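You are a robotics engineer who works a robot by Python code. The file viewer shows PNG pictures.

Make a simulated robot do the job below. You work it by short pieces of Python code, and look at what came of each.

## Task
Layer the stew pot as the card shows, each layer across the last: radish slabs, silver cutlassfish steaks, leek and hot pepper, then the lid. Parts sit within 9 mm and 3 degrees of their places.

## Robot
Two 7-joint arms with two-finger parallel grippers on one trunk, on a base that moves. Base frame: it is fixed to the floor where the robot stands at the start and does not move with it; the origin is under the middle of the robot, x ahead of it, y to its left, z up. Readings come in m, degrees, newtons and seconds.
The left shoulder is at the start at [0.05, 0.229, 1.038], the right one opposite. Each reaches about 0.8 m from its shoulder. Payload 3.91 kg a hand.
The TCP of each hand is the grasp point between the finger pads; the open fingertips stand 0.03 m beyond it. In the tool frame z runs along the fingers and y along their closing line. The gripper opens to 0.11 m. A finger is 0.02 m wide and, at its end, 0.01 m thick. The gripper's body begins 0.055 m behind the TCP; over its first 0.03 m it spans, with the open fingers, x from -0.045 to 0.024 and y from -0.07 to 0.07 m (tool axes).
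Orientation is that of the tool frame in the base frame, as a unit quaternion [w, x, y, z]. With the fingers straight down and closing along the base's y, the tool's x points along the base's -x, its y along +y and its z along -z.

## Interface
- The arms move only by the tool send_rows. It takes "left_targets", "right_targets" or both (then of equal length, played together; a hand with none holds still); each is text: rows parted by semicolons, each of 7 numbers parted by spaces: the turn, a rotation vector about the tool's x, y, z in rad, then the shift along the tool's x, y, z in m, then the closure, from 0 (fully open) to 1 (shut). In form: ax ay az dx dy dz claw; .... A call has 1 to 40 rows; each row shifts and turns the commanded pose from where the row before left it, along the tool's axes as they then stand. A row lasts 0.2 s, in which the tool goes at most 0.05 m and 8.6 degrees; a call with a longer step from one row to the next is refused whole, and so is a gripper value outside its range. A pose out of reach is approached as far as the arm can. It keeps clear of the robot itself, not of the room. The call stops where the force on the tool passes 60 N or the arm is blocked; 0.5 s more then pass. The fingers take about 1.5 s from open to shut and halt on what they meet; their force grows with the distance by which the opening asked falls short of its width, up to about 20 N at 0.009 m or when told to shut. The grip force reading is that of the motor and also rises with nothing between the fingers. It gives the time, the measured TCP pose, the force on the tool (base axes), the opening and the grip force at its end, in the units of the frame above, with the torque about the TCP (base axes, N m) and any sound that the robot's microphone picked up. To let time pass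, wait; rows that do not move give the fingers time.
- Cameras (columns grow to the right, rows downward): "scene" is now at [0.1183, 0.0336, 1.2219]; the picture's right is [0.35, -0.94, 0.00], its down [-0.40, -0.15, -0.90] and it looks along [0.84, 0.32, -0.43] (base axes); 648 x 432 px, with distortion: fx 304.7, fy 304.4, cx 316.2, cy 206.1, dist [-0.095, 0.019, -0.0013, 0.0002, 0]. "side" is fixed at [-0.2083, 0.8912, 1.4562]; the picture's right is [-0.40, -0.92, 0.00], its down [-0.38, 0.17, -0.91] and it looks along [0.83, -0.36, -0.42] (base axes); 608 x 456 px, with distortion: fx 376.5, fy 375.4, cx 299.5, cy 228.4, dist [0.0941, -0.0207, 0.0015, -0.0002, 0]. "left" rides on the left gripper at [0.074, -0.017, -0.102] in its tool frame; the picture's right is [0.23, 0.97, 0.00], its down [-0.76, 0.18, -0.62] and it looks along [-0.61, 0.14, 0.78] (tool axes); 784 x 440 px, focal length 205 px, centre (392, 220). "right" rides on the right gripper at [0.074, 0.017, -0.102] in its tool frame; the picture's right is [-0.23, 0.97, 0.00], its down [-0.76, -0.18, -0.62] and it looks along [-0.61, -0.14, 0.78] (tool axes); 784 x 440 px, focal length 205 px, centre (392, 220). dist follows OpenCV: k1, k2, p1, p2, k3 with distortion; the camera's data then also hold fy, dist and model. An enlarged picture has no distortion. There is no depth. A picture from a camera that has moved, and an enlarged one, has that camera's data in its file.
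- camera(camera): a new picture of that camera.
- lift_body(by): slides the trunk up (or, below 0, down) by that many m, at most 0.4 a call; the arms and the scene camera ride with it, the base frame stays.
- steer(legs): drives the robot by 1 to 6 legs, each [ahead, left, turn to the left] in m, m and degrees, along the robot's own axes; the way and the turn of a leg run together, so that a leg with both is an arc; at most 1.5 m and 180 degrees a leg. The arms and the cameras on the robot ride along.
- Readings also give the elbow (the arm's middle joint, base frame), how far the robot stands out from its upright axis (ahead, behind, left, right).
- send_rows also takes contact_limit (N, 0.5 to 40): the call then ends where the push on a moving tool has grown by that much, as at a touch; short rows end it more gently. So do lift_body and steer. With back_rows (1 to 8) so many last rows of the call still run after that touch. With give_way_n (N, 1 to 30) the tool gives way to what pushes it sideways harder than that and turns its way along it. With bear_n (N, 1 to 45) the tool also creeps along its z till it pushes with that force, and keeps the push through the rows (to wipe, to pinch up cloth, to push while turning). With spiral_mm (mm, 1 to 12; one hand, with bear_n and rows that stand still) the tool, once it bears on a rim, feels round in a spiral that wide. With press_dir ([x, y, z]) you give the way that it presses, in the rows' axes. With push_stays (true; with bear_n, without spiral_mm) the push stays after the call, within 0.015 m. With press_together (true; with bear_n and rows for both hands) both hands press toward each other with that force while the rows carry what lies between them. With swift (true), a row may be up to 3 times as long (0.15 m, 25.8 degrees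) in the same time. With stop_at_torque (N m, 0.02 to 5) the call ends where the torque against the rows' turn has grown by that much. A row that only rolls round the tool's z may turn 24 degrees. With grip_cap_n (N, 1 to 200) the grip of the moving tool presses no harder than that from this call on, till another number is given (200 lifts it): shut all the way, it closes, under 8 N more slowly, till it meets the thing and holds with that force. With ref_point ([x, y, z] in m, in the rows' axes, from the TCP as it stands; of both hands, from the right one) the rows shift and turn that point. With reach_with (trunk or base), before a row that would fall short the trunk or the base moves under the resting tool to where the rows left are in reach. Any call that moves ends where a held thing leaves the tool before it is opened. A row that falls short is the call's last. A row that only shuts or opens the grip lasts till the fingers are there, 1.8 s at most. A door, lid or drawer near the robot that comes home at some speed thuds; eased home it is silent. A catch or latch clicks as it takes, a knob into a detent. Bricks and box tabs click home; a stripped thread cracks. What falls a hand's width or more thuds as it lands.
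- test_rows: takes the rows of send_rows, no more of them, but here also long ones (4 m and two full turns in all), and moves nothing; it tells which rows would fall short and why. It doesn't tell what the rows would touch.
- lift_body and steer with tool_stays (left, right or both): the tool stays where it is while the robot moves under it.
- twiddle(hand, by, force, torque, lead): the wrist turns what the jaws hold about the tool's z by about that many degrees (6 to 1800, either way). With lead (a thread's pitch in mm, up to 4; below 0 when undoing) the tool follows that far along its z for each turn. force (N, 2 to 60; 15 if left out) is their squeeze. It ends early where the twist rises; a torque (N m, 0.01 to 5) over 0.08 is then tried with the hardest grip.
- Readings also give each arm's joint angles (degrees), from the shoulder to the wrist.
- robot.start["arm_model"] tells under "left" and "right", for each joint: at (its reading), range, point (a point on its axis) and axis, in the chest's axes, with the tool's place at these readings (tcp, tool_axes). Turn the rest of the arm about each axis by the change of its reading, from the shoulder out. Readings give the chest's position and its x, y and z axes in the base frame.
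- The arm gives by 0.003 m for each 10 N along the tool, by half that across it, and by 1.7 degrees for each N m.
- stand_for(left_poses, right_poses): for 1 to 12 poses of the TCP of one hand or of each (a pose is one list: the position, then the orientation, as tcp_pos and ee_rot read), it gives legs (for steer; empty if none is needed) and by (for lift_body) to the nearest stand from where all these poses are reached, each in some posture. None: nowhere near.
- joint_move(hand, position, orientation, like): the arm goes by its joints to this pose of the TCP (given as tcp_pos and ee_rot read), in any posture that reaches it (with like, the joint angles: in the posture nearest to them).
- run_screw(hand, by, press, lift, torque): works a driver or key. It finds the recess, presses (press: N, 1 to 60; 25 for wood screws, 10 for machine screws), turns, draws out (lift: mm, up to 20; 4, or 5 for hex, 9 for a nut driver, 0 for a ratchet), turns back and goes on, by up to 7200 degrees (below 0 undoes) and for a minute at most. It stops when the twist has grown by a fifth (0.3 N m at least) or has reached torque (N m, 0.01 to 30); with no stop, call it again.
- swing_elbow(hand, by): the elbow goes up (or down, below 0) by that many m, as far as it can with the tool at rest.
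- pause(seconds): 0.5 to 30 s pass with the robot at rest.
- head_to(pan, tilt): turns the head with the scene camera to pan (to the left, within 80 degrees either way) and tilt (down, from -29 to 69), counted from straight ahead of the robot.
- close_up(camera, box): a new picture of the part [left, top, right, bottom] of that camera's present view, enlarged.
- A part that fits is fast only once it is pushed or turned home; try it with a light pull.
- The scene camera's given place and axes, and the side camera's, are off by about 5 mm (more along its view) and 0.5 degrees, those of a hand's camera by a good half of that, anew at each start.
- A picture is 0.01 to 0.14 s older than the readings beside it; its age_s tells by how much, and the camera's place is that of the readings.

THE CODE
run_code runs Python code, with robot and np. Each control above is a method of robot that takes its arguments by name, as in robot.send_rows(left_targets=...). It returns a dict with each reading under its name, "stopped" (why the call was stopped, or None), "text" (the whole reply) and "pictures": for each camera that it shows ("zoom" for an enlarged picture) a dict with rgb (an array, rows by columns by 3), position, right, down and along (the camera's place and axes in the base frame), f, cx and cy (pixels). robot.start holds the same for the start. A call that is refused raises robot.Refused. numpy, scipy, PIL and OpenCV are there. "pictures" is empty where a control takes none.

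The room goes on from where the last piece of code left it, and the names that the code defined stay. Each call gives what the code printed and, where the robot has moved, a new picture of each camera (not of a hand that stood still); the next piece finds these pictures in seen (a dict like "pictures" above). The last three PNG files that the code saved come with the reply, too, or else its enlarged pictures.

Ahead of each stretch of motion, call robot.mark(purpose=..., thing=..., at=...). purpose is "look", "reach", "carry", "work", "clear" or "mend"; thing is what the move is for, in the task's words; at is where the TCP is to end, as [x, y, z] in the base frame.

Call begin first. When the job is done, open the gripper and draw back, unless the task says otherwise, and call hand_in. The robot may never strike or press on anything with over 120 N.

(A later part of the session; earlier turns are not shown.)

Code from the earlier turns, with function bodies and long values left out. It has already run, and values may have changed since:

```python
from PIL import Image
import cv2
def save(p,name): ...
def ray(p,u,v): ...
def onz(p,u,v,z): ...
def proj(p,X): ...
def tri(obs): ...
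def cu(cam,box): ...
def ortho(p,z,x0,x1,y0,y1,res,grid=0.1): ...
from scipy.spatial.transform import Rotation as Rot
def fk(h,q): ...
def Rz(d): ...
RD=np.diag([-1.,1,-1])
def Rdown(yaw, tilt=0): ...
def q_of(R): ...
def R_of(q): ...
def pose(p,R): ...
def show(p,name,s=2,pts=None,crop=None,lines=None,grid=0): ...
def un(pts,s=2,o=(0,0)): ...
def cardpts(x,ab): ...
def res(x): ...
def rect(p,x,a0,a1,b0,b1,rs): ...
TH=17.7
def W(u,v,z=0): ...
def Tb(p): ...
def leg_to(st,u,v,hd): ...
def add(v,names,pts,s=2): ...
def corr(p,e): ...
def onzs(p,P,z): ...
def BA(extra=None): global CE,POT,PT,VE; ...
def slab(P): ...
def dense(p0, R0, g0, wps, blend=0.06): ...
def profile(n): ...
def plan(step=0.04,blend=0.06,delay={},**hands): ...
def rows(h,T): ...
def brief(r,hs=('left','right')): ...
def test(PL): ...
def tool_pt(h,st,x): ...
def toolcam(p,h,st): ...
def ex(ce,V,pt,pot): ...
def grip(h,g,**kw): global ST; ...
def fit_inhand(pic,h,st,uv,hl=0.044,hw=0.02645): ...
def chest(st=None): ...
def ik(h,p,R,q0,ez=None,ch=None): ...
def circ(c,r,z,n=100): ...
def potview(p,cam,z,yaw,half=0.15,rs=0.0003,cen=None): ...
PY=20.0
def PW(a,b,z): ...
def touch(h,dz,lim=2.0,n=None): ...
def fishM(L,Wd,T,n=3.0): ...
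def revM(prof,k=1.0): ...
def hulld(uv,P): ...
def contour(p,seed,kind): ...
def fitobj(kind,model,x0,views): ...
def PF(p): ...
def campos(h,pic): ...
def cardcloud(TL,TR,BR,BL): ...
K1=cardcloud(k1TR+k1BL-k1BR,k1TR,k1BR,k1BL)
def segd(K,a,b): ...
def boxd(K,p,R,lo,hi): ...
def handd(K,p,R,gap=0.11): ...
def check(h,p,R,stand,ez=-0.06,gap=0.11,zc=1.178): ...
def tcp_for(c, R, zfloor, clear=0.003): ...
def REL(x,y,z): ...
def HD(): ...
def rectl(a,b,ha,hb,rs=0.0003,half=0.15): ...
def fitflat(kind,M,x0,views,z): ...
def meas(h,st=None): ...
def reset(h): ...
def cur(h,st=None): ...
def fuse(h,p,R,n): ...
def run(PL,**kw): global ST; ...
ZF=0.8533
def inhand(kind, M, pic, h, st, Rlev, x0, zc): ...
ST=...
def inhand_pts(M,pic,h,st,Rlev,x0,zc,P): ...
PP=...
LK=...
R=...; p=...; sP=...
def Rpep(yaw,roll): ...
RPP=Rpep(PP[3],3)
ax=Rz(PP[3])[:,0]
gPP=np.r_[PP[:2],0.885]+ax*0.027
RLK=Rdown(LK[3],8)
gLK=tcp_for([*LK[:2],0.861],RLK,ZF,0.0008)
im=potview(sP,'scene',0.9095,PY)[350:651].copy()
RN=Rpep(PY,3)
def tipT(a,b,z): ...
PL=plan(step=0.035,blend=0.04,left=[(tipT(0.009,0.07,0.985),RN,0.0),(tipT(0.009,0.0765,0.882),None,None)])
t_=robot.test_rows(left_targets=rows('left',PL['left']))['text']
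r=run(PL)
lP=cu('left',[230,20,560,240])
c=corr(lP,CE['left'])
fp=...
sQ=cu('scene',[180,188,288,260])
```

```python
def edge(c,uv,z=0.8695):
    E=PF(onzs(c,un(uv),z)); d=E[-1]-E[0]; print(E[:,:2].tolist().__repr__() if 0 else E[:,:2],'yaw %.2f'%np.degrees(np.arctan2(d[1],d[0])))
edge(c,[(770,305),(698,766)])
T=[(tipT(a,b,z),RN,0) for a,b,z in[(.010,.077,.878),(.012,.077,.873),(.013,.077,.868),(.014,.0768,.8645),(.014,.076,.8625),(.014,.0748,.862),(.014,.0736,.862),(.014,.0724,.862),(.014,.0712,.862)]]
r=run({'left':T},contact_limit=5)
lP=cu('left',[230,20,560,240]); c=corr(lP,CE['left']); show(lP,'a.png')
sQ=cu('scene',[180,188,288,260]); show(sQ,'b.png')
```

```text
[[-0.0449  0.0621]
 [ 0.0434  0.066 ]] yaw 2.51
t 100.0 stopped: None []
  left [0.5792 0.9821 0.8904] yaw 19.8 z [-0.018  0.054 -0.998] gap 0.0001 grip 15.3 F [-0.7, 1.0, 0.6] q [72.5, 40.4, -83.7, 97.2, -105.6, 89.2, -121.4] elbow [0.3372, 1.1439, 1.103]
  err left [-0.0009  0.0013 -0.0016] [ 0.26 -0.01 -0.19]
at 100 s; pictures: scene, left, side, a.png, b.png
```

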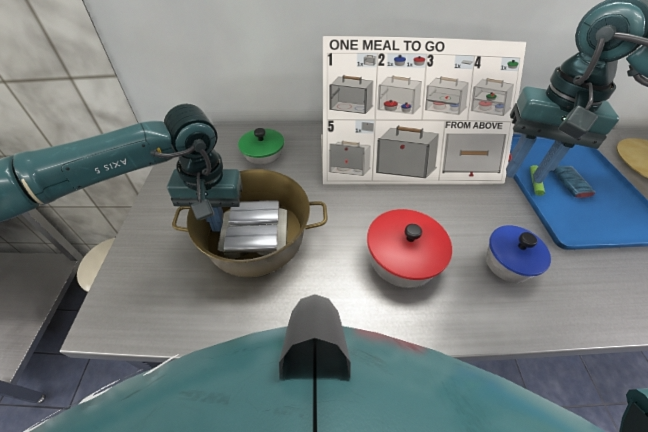

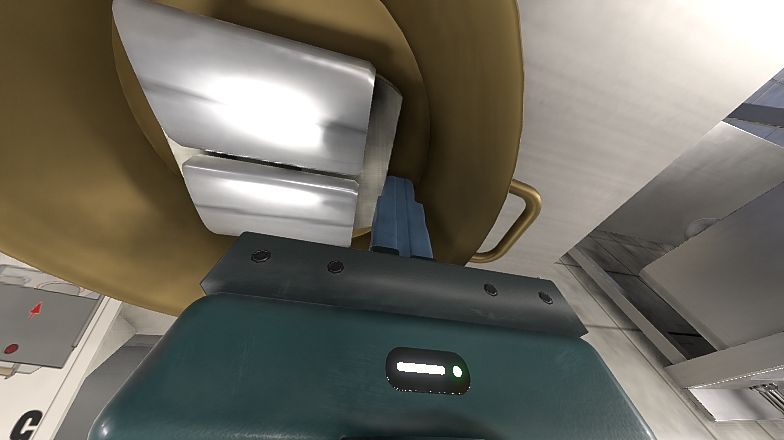

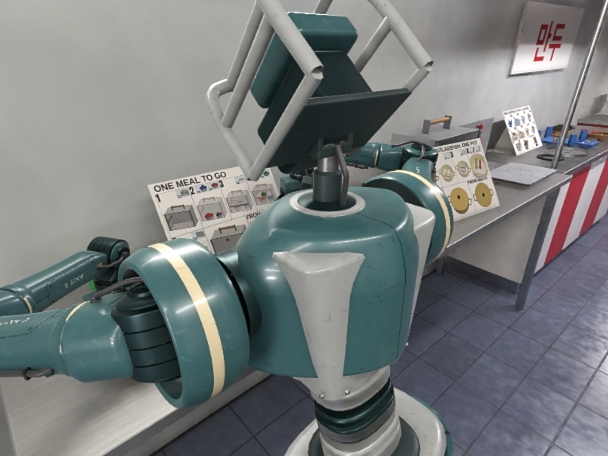

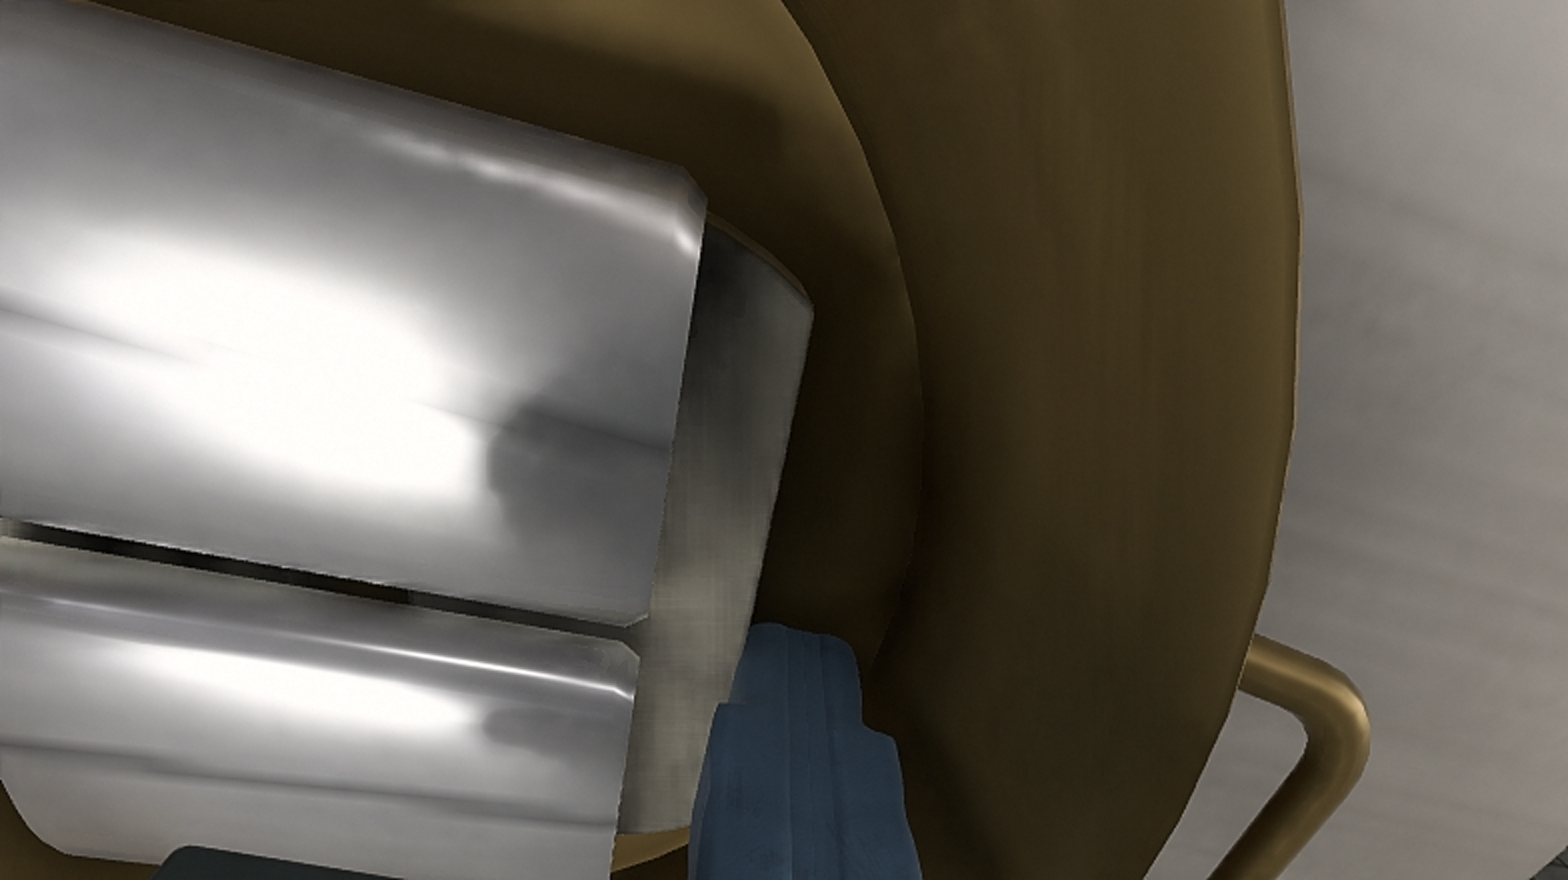

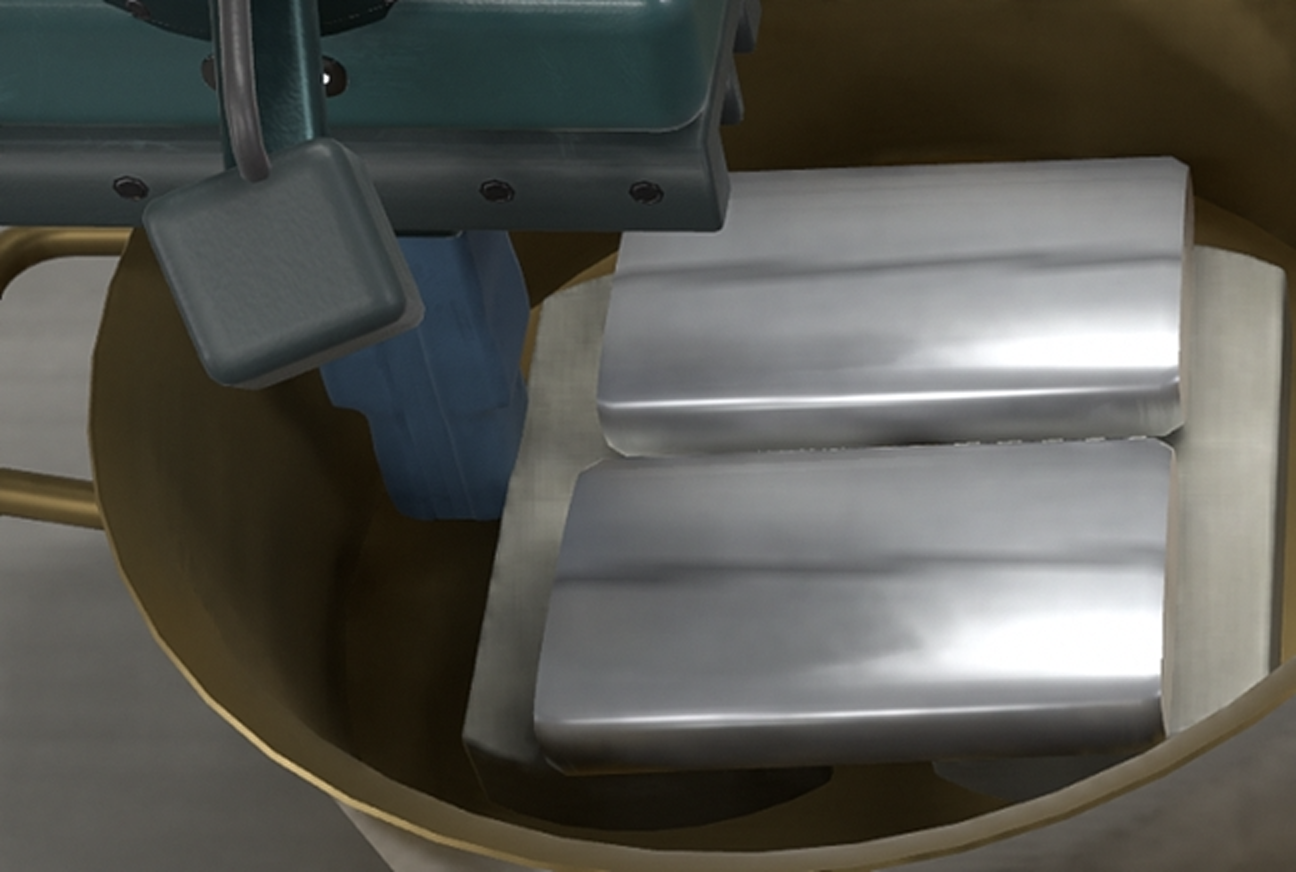

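```python
edge(c,[(813,313),(752,620)])
edge(corr(sQ,CE['scene']),[(463,737),(545,299)])
```

```text
[[-0.0449  0.0604]
 [-0.0007  0.0617]] yaw 1.70
[[-0.0457  0.0601]
 [ 0.042   0.0618]] yaw 1.12
at 100 s; pictures: none, as the robot has not moved
```

```python
p,R=cur('left')
r=run({'left':[(p+Rz(PY)@[0.0005*k,-0.0008*k,0],R,0) for k in(1,2,3)]})
robot.mark(purpose='clear',thing='radish slab',at=[float(a) for a in REL(0.45,-0.10,1.03)])
r=run(plan(step=0.035,blend=0.04,left=[(tipT(.013,.074,.868),RN,None),(tipT(.011,.072,.90),None,None),(tipT(.009,.065,.975),None,None),(REL(0.45,-0.10,1.03),Rdown(HD()-28.6,8),0.042)]))
sQ=cu('scene',[198,188,306,260])
im=potview(sQ,'scene',0.8695,PY,half=0.075,rs=0.000125).copy()
cv2.polylines(im,[rectl(0,.032,.044,.0265,0.000125,0.075),rectl(0,-.032,.044,.0265,0.000125,0.075)],True,(255,0,0)); Image.fromarray(im[150:1050]).save('a.png')
sG=cu('scene',[300,0,470,195]); c=corr(sG,CE['scene'])
def handlines(p,R,c):
    L=[]
    for z in(-.055,-.105): L.append(np.array([(x,y,z) for x,y in[(.024,.057),(.024,-.057),(-.024,-.057),(-.024,.057),(.024,.057)]]))
    a=np.linspace(0,2*np.pi,40)
    for z,rr in[(-.125,.04),(-.19,.04)]: L.append(np.c_[rr*np.cos(a),rr*np.sin(a),np.full(40,z)])
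    return [proj(c,p+l@R.T) for l in L]
show(sG,'b.png',lines=handlines(*cur('left'),c))
```

```text
t 100.9 stopped: None []
  left [0.5817 0.9787 0.8934] yaw 19.8 z [-0.018  0.054 -0.998] gap 0.0001 grip 16.0 F [-0.4, 1.0, -0.4] q [72.7, 39.7, -83.7, 96.5, -105.5, 89.4, -121.5] elbow [0.3376, 1.1386, 1.1064]
  err left [-0.0004 -0.0007  0.0018] [ 0.19 -0.01 -0.14]
t 104.2 stopped: None []
  left [0.6495 0.7033 1.0315] yaw -10.7 z [ 0.136 -0.027 -0.99 ] gap 0.0403 grip 0.0 F [0.4, -0.6, 0.0] q [88.2, -1.4, -79.9, 79.4, -99.8, 94.6, -129.1] elbow [0.4695, 0.9602, 1.1707]
  err left [ 0.0018 -0.0006  0.0015] [-0.05  0.06  0.19]
at 104 s; pictures: scene, left, side, a.png, b.png
```

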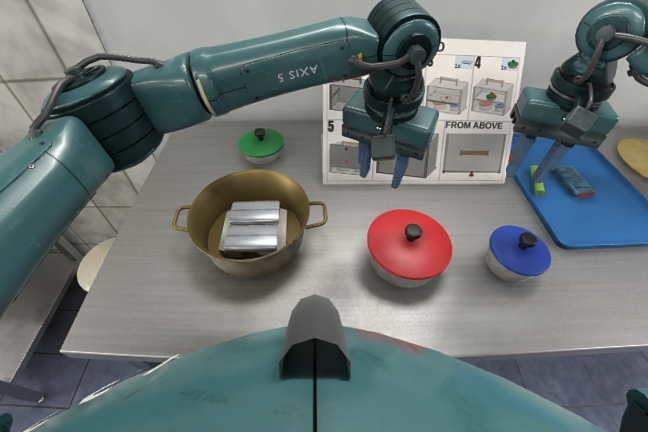

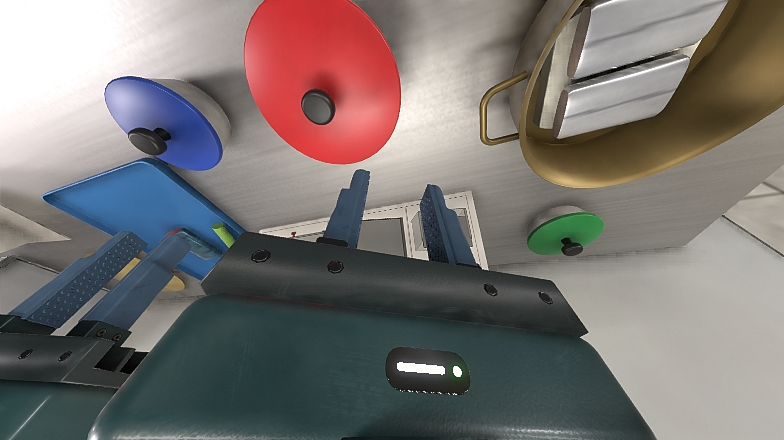

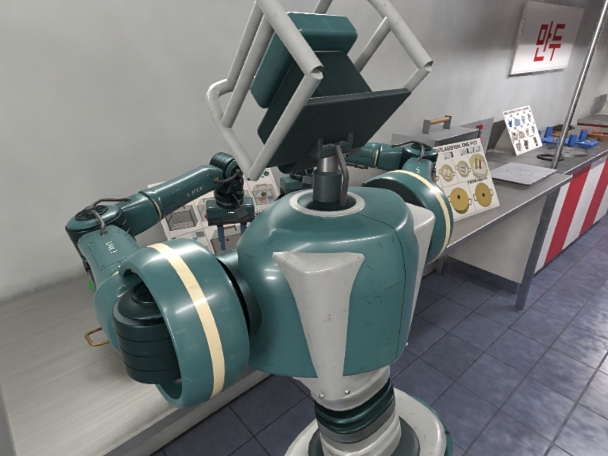

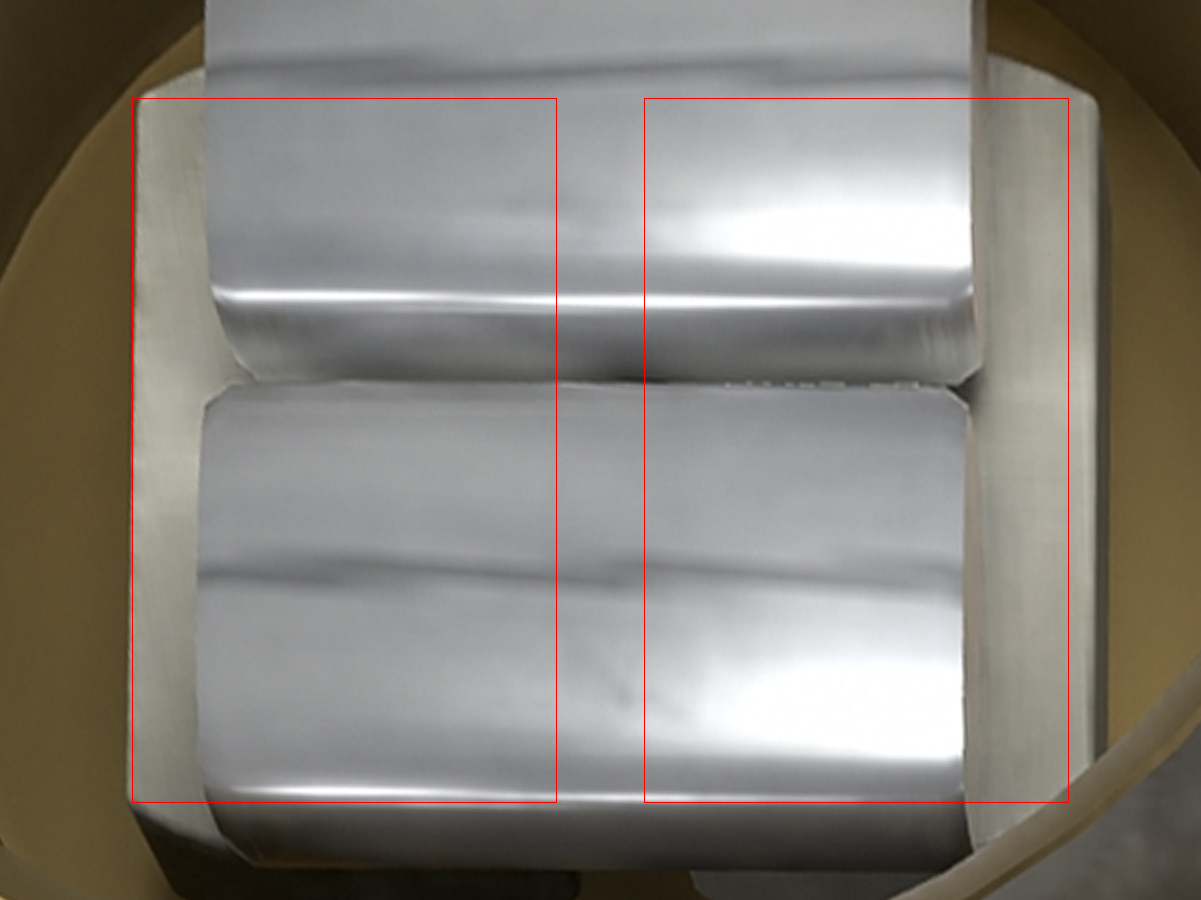

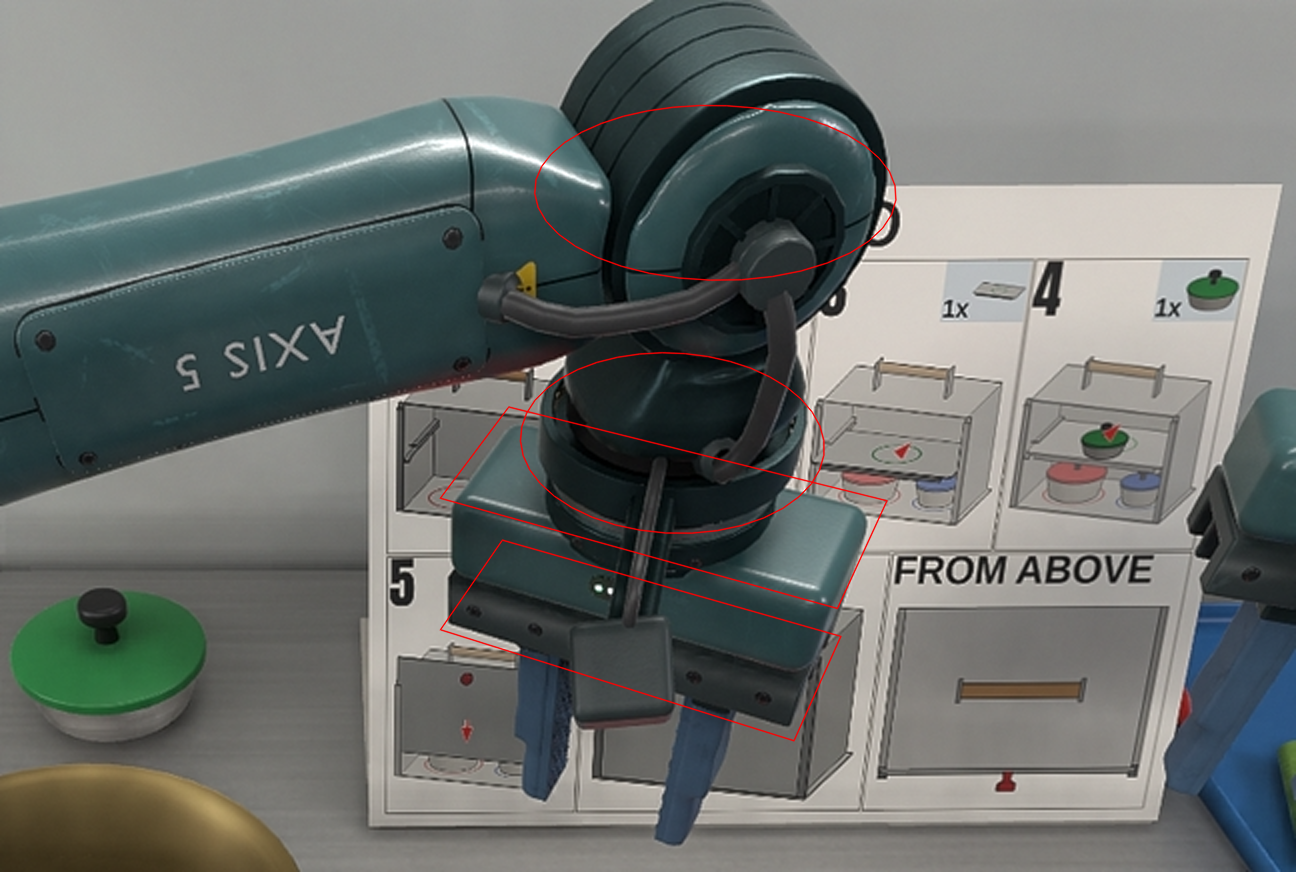

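```python
def handd(K,p,R,gap=0.04):
    hw=max(0.056,gap/2+0.016)
    return min(boxd(K,p,R,(-.024,-hw,-.1),(.024,hw,-.055)),boxd(K,p,R,(-.046,-.025,-.11),(0,.025,-.055)),boxd(K,p,R,(-.013,-gap/2-.016,-.055),(.013,gap/2+.016,.03)),boxd(K,p,R,(.02,-.038,-.135),(.105,.038,-.08)),segd(K,p-R[:,2]*.10,p-R[:,2]*.19)-.037,segd(K,p-R[:,2]*.18,p-R[:,2]*.2)-.05)
check('right',gPP,RPP,(0.485,0.135,9.5),ez=-0.045,gap=.03)
robot.mark(purpose='reach',thing='leek',at=[float(a) for a in gLK])
lg=leg_to(ST,0.487,0.135,TH+9.5);print(lg)
ST=robot.steer(legs=[lg]);brief(ST);print(Tb(ST['chest position']),HD()-TH); reset('left');reset('right')
PL=plan(step=0.03,left=[(gLK+[-0.003,0,0.07],RLK,0.04),(gLK+[0,0,0.028],None,None)]); test(plan(step=0.03,left=[(gLK+[-0.003,0,0.07],RLK,0.04),(gLK,None,None)]))
print([round(float(handd(K1,a,b)),3) for a,b,g in PL['left']])
lT13=cu('left',[290,60,490,240]); show(lT13,'a.png',lines=[proj(corr(lT13,CE['left']),revM([(.045,.0104),(-.045,.0104)],.78)@Rz(LK[3]).T+LK[:3])])
```

```text
right q [  82.   16.  -96.   45.  -88.   77. -132.] err 0.0000 reach 0.579 clear elbow 0.179 fore 0.022 hand 0.009
[0.0696, -0.4456, 9.5]
t 112.3 stopped: stopped in leg 1: the robot was blocked (the scanner: something stands in the base's way); the commanded pose is now the measured one []
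  left [0.8535 0.4206 1.0309] yaw -1.5 z [ 0.138 -0.006 -0.99 ] gap 0.0403 grip 0.1 F [-0.1, 0.3, -0.1] q [88.2, -1.4, -79.9, 79.5, -99.8, 94.6, -129.0] elbow [0.6342, 0.6502, 1.1692]
  right [0.9576 0.2162 1.0427] yaw 8.7 z [ 0.002 -0.002 -1.   ] gap 0.0318 grip 0.1 F [-0.6, 0.3, 0.1] q [99.2, 63.8, -91.6, 102.0, -84.8, 95.7, -123.2] elbow [0.8158, -0.0486, 1.2017]
[0.4792 0.166  1.1767] 9.2
9 rows; every row is in reach
[0.082, 0.072, 0.055, 0.045, 0.047, 0.048, 0.045, 0.044]
at 112 s; pictures: scene, right, left, side, a.png
```

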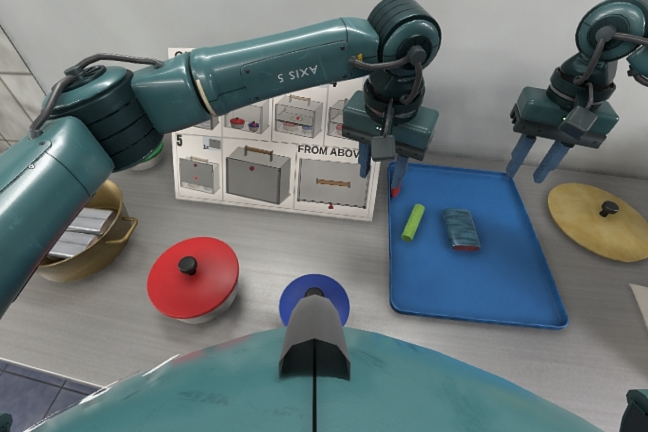

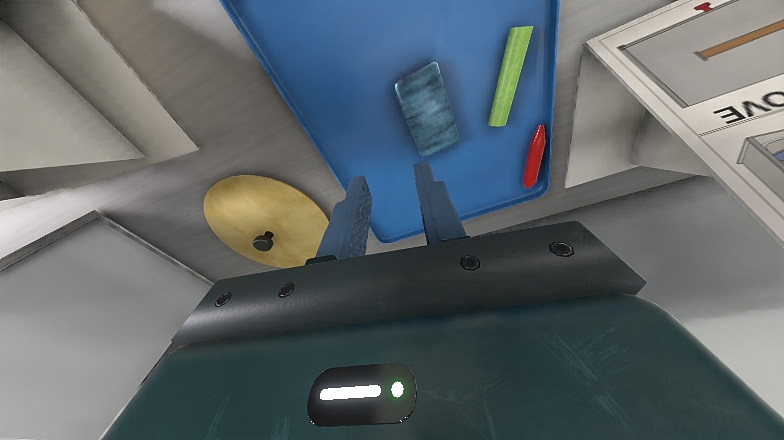

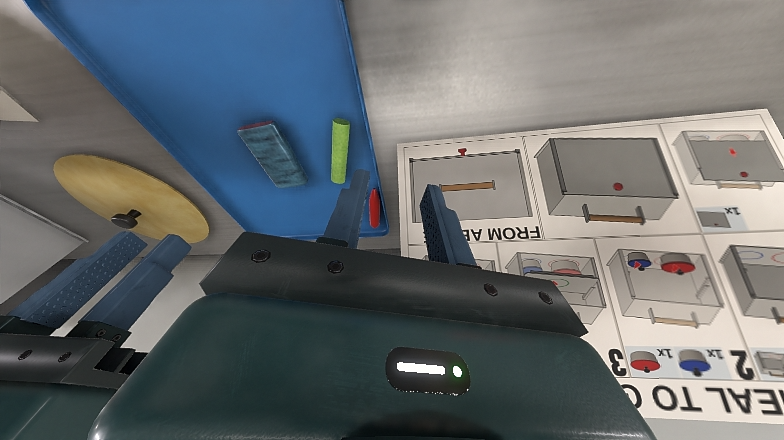

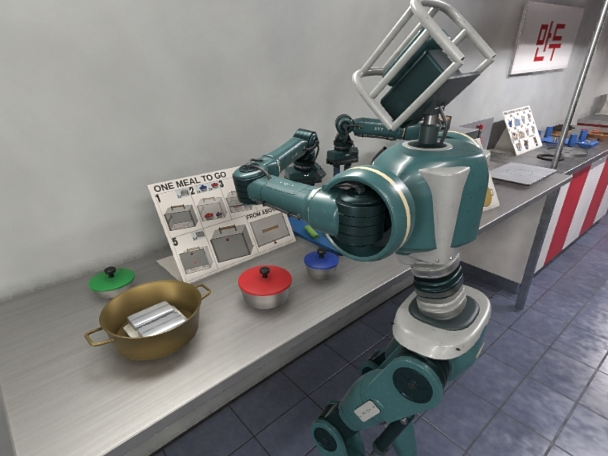

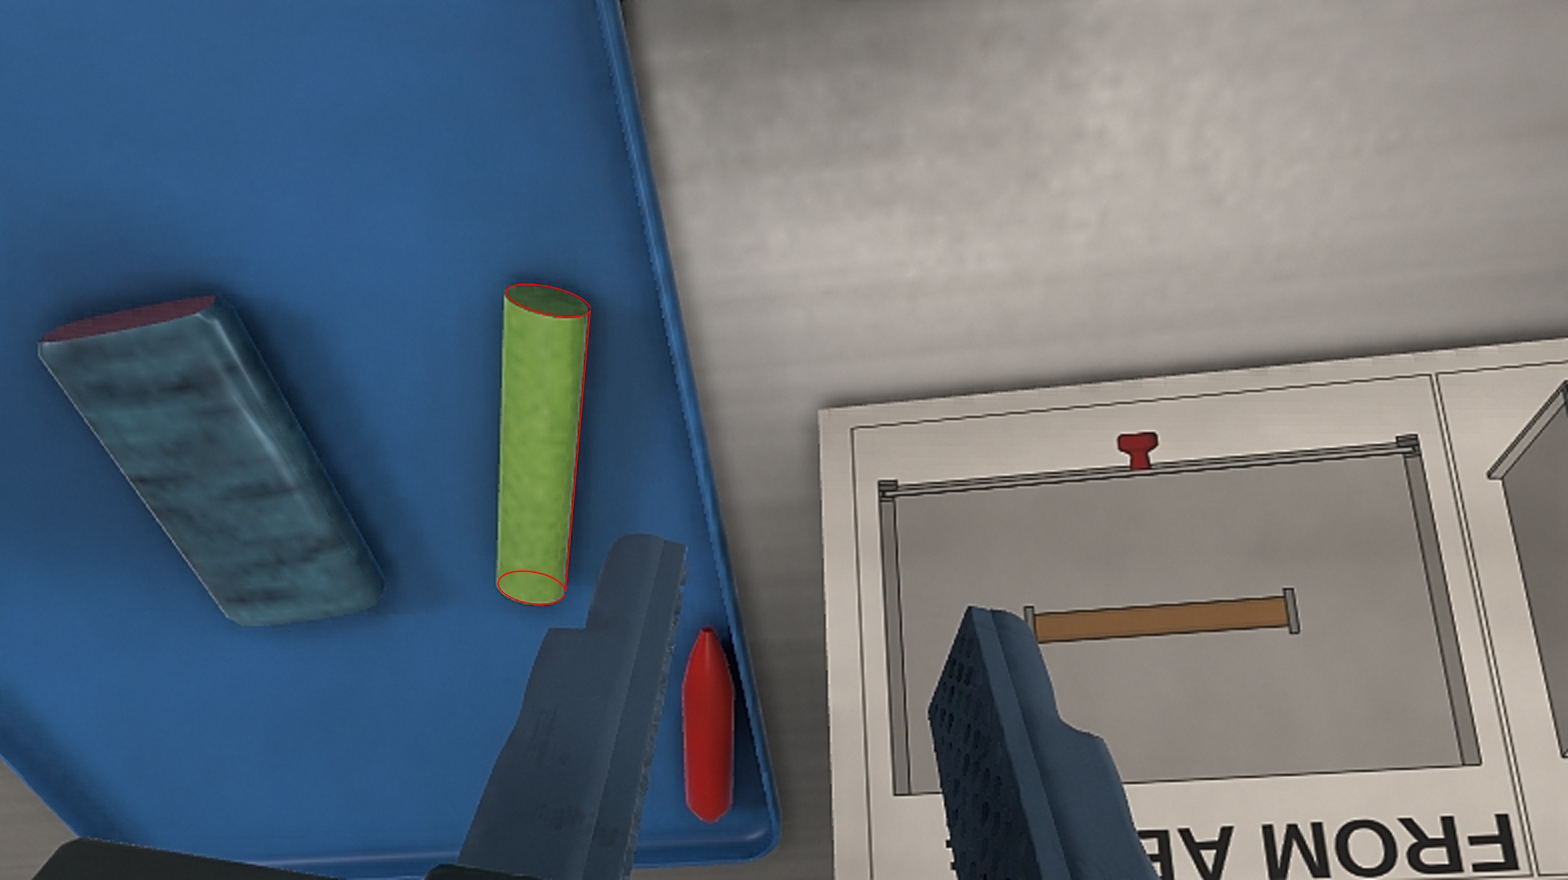

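```python
check('right',gPP,RPP,(0.479,0.166,9.2),ez=-0.045,gap=.03)
t_=robot.test_rows(right_targets=rows('right',plan(step=0.03,right=[(W(1.10,-0.03,0.93),RPP,0.03),(gPP+[0,0,0.02],None,None),(gPP,None,None)])['right']))['text'];print(t_)
PL=plan(step=0.026,left=[(gLK+[-0.003,0,0.07],RLK,0.04),(gLK+[0,0,0.012],None,None)],right=[(W(1.05,-0.10,1.03),RPP,0.03)])
for dz in(0.006,0.002,0.0005):
    PL['left'].append((gLK+[0,0,dz],RLK,0.04));PL['right'].append(PL['right'][-1])
t2=robot.test_rows(**{h+'_targets':rows(h,T) for h,T in PL.items()})['text'];print(t2)
if 'every row' in t2:
    r=run(PL)
    if r['stopped'] is None and abs(r['left_contact_force'][2])<5:
        r=grip('left',0,grip_cap_n=11); lK=cu('left',[290,90,510,260]); STlK=ST; ClK=cur('left'); show(lK,'a.png')
```

```text
right q [  82.   19.  -95.   45.  -88.   77. -135.] err 0.0000 reach 0.578 clear elbow 0.192 fore 0.022 hand 0.009
every row is in reach
every row is in reach
t 115.3 stopped: None []
  left [0.9182 0.3517 0.8856] yaw -2.1 z [ 0.142 -0.005 -0.99 ] gap 0.0403 grip 0.0 F [-0.2, 0.5, 1.0] q [76.1, -23.5, -91.1, 42.3, -107.1, 77.3, -141.7] elbow [0.651, 0.5254, 1.1101]
  right [1.0278 0.2237 1.0294] yaw 8.7 z [-0.004  0.05  -0.999] gap 0.0318 grip 0.0 F [-0.1, 0.0, 0.4] q [95.7, 56.7, -90.8, 82.5, -85.4, 92.1, -135.5] elbow [0.8352, -0.016, 1.1955]
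  err left [-0.0006  0.0006 -0.0001] [ 0.03 -0.15 -0.19]
  err right [-0.0029 -0.0003 -0.0006] [-0.11 -0.24  0.18]
t 116.8 stopped: None []
  left [0.9181 0.3516 0.8857] yaw -2.1 z [ 0.142 -0.007 -0.99 ] gap 0.0201 grip 9.7 F [0.1, -0.7, -0.4] q [76.1, -23.4, -91.0, 42.4, -107.0, 77.3, -141.6] elbow [0.651, 0.5254, 1.1101]
at 117 s; pictures: scene, right, left, side, a.png
```

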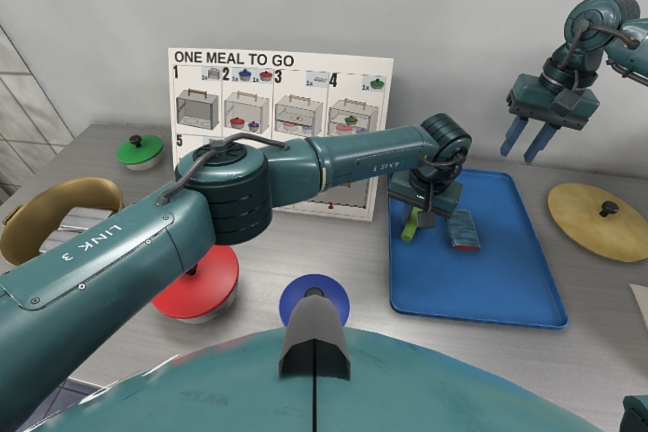

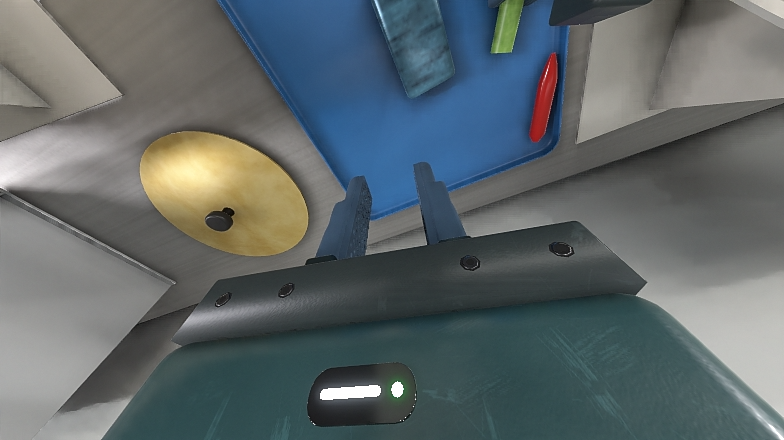

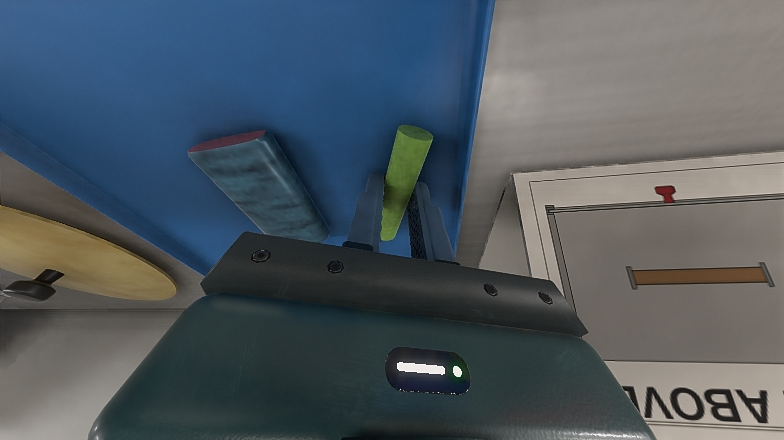

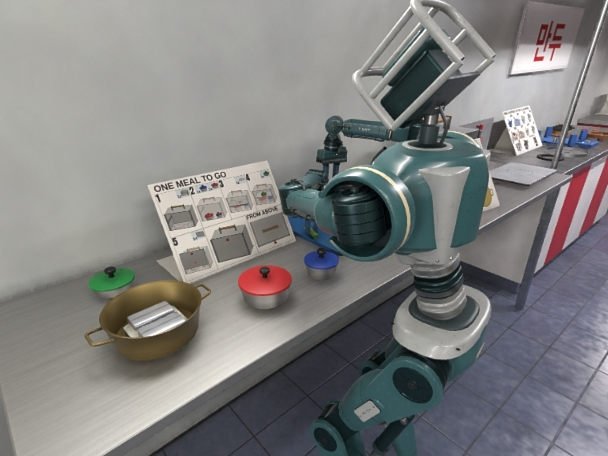

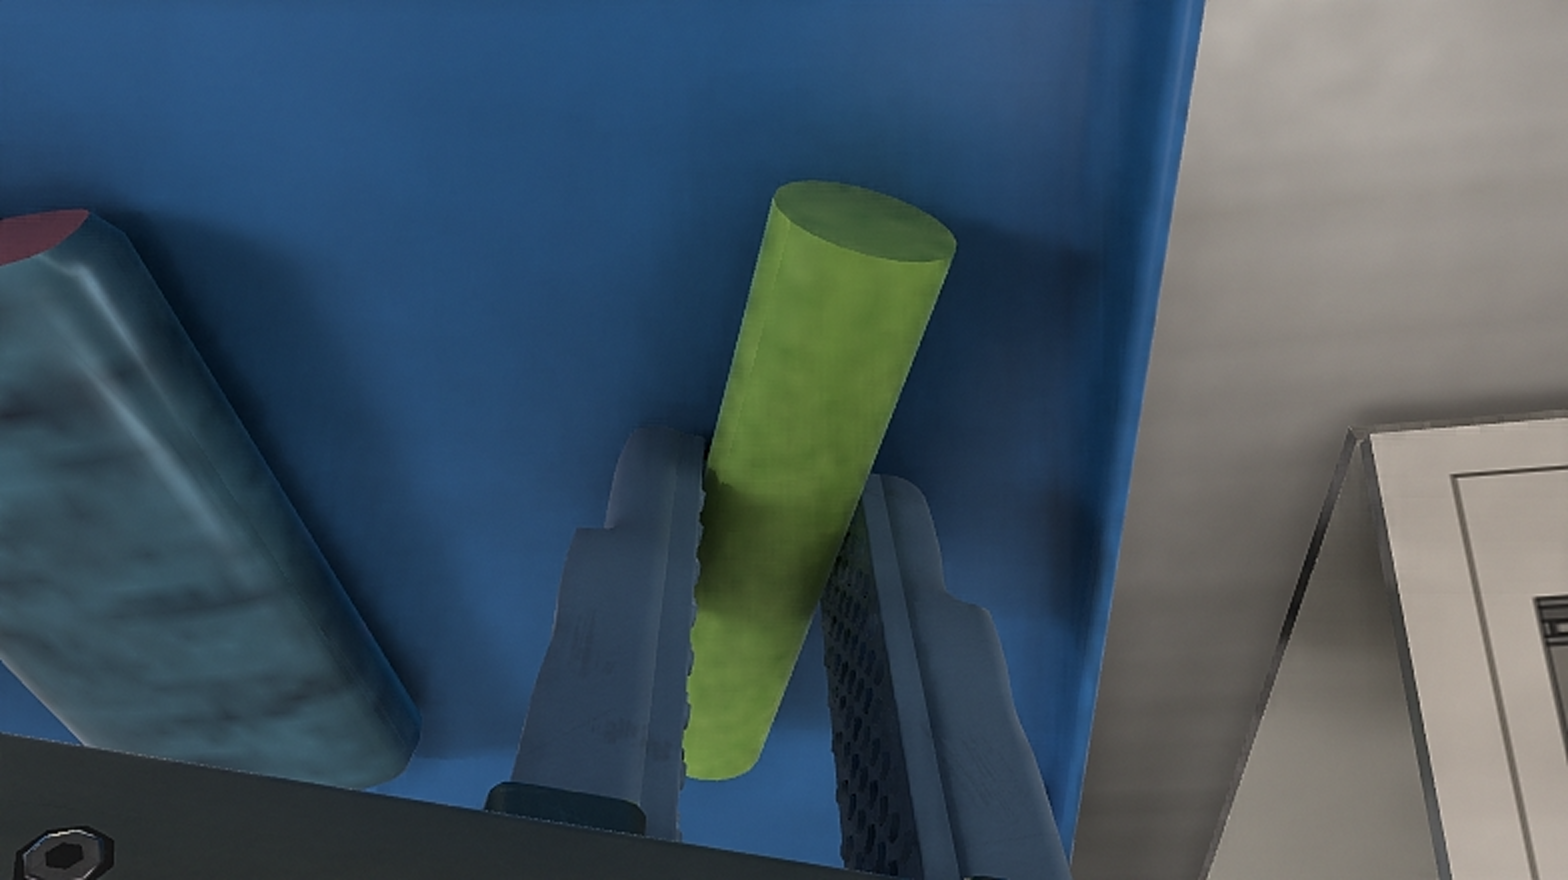

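```python
rL14=cu('right',[125,120,325,265]); rT14=cu('right',[480,30,620,160])
lf=Rz(PP[3])[:,1]
def pepT(al,s,z,R=None): return np.r_[PP[:2],z]+ax*al+lf*s-(RPP if R is None else R)[:,2]*0.03
p,R=cur('left')
PL=plan(step=0.03,blend=0.04,delay={'right':3},left=[(p+[-0.008,0.002,0.06],None,None),(REL(0.44,-0.10,1.02),None,None),(REL(0.45,0.137,1.03),Rdown(HD()+2.3,8),None)],
  right=[(pepT(0.027,-0.05,0.882),RPP,0.024),(pepT(0.027,-0.003,0.873),None,None)])
print([round(float(np.linalg.norm((a[0]-b[0])[:2])),3) for a,b in zip(PL['left'],PL['right'])])
print([round(float(handd(K1,a,b)),3) for a,b,g in PL['left']]);print([round(float(handd(K1,a,b)),3) for a,b,g in PL['right']])
def cloud(p,R):
    G=np.random.default_rng(0); B=[((-.024,-.056,-.1),(.024,.056,-.055)),((-.046,-.025,-.11),(0,.025,-.055)),((-.013,-.03,-.055),(.013,.03,.03)),((.02,-.038,-.135),(.105,.038,-.08)),((-.045,-.045,-.22),(.045,.045,-.1)),((-.05,-.01,.02),(.05,.01,.035))]
    return np.vstack([p+G.uniform(a,b,(300,3))@R.T for a,b in B])
print([round(float(handd(cloud(*a[:2]),*b[:2])),3) for a,b in zip(PL['left'],PL['right'])]); test(PL)
```

```text
[0.17, 0.171, 0.177, 0.189, 0.205, 0.219, 0.234, 0.25, 0.268, 0.285, 0.303, 0.321, 0.338, 0.352, 0.364, 0.37, 0.373]
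[0.037, 0.042, 0.044, 0.042, 0.047, 0.063, 0.079, 0.09, 0.097, 0.102, 0.107, 0.112, 0.117, 0.118, 0.119, 0.12, 0.12]
[0.19, 0.19, 0.19, 0.187, 0.177, 0.161, 0.145, 0.129, 0.113, 0.098, 0.085, 0.073, 0.06, 0.047, 0.032, 0.02, 0.016]
[0.073, 0.07, 0.066, 0.075, 0.085, 0.087, 0.1, 0.115, 0.131, 0.147, 0.165, 0.184, 0.201, 0.215, 0.225, 0.232, 0.234]
17 rows; every row is in reach
at 117 s; pictures: scene, side, 174_zoom.png, 175_zoom.png
```

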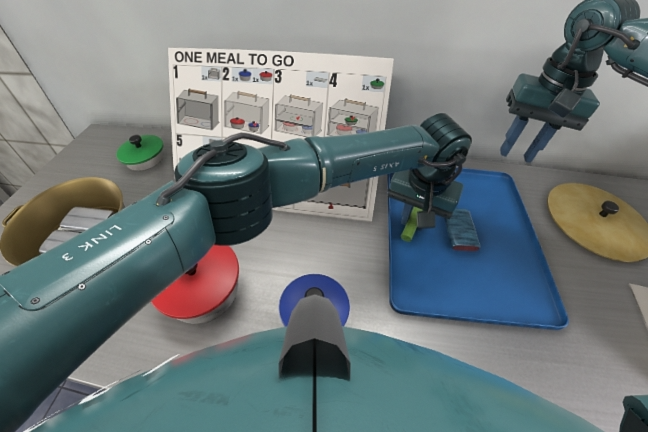

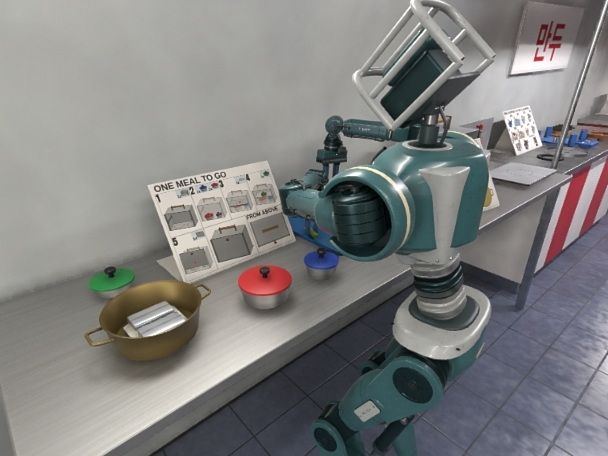

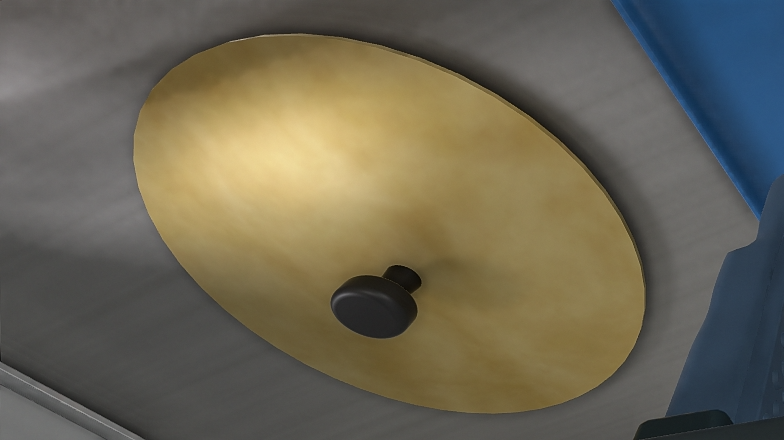

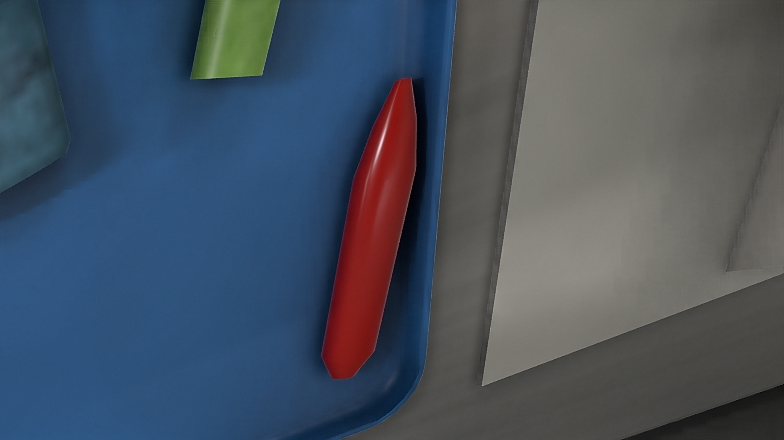

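```python
PL['right']=[(a,b,0.024) for a,b,g in PL['right']]
robot.mark(purpose='reach',thing='hot pepper',at=[float(a) for a in pepT(0.027,-0.003,0.855)])
r=run(PL)
rT15=cu('right',[310,20,530,220]); c=corr(rT15,CE['right']); g=r['right_finger_gap']/2
pc=campos('right',rT15); Rc=cur('right')[1]
def foot(z): 
    o=[]
    for s in(1,-1):
        Q=pc+np.array([(x,s*y,.03) for x,y in[(.01,g),(.01,g+.01),(-.01,g+.01),(-.01,g),(.01,g)]])@Rc.T; Q[:,2]=z; o.append(proj(c,Q))
    return o
show(rT15,'a.png',lines=foot(0.8625))
sT15=cu('scene',[345,70,495,230]); show(sT15,'b.png')
lT15=cu('left',[100,150,400,400]); show(lT15,'c.png',1)
print((pc+Rc[:,2]*.03-np.r_[PP[:2],0])@Rz(PP[3]),(cur('right')[0]+Rc[:,2]*.03-np.r_[PP[:2],0])@Rz(PP[3]))
```

```text
t 120.5 stopped: None []
  left [0.7436 0.6316 1.0315] yaw 29.2 z [ 0.122  0.069 -0.99 ] gap 0.0201 grip 10.2 F [0.3, 1.0, -0.2] q [85.4, 38.6, -77.0, 109.2, -97.8, 98.2, -109.1] elbow [0.4912, 0.8042, 1.1607]
  right [1.0463 0.4124 0.9035] yaw 8.7 z [-0.004  0.05  -0.999] gap 0.0238 grip 0.0 F [0.7, -0.7, 0.4] q [82.6, 21.5, -92.8, 48.6, -89.6, 79.0, -134.4] elbow [0.8578, 0.1715, 1.1391]
  err left [-0.0004  0.0006  0.0015] [ 0.06 -0.04 -0.04]
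  err right [ 0.0006 -0.0001  0.0005] [-0.11 -0.24  0.18]
[ 0.0273 -0.003   0.8734] [ 0.0272 -0.0031  0.8732]
at 121 s; pictures: scene, right, left, side, a.png, b.png, c.png
```

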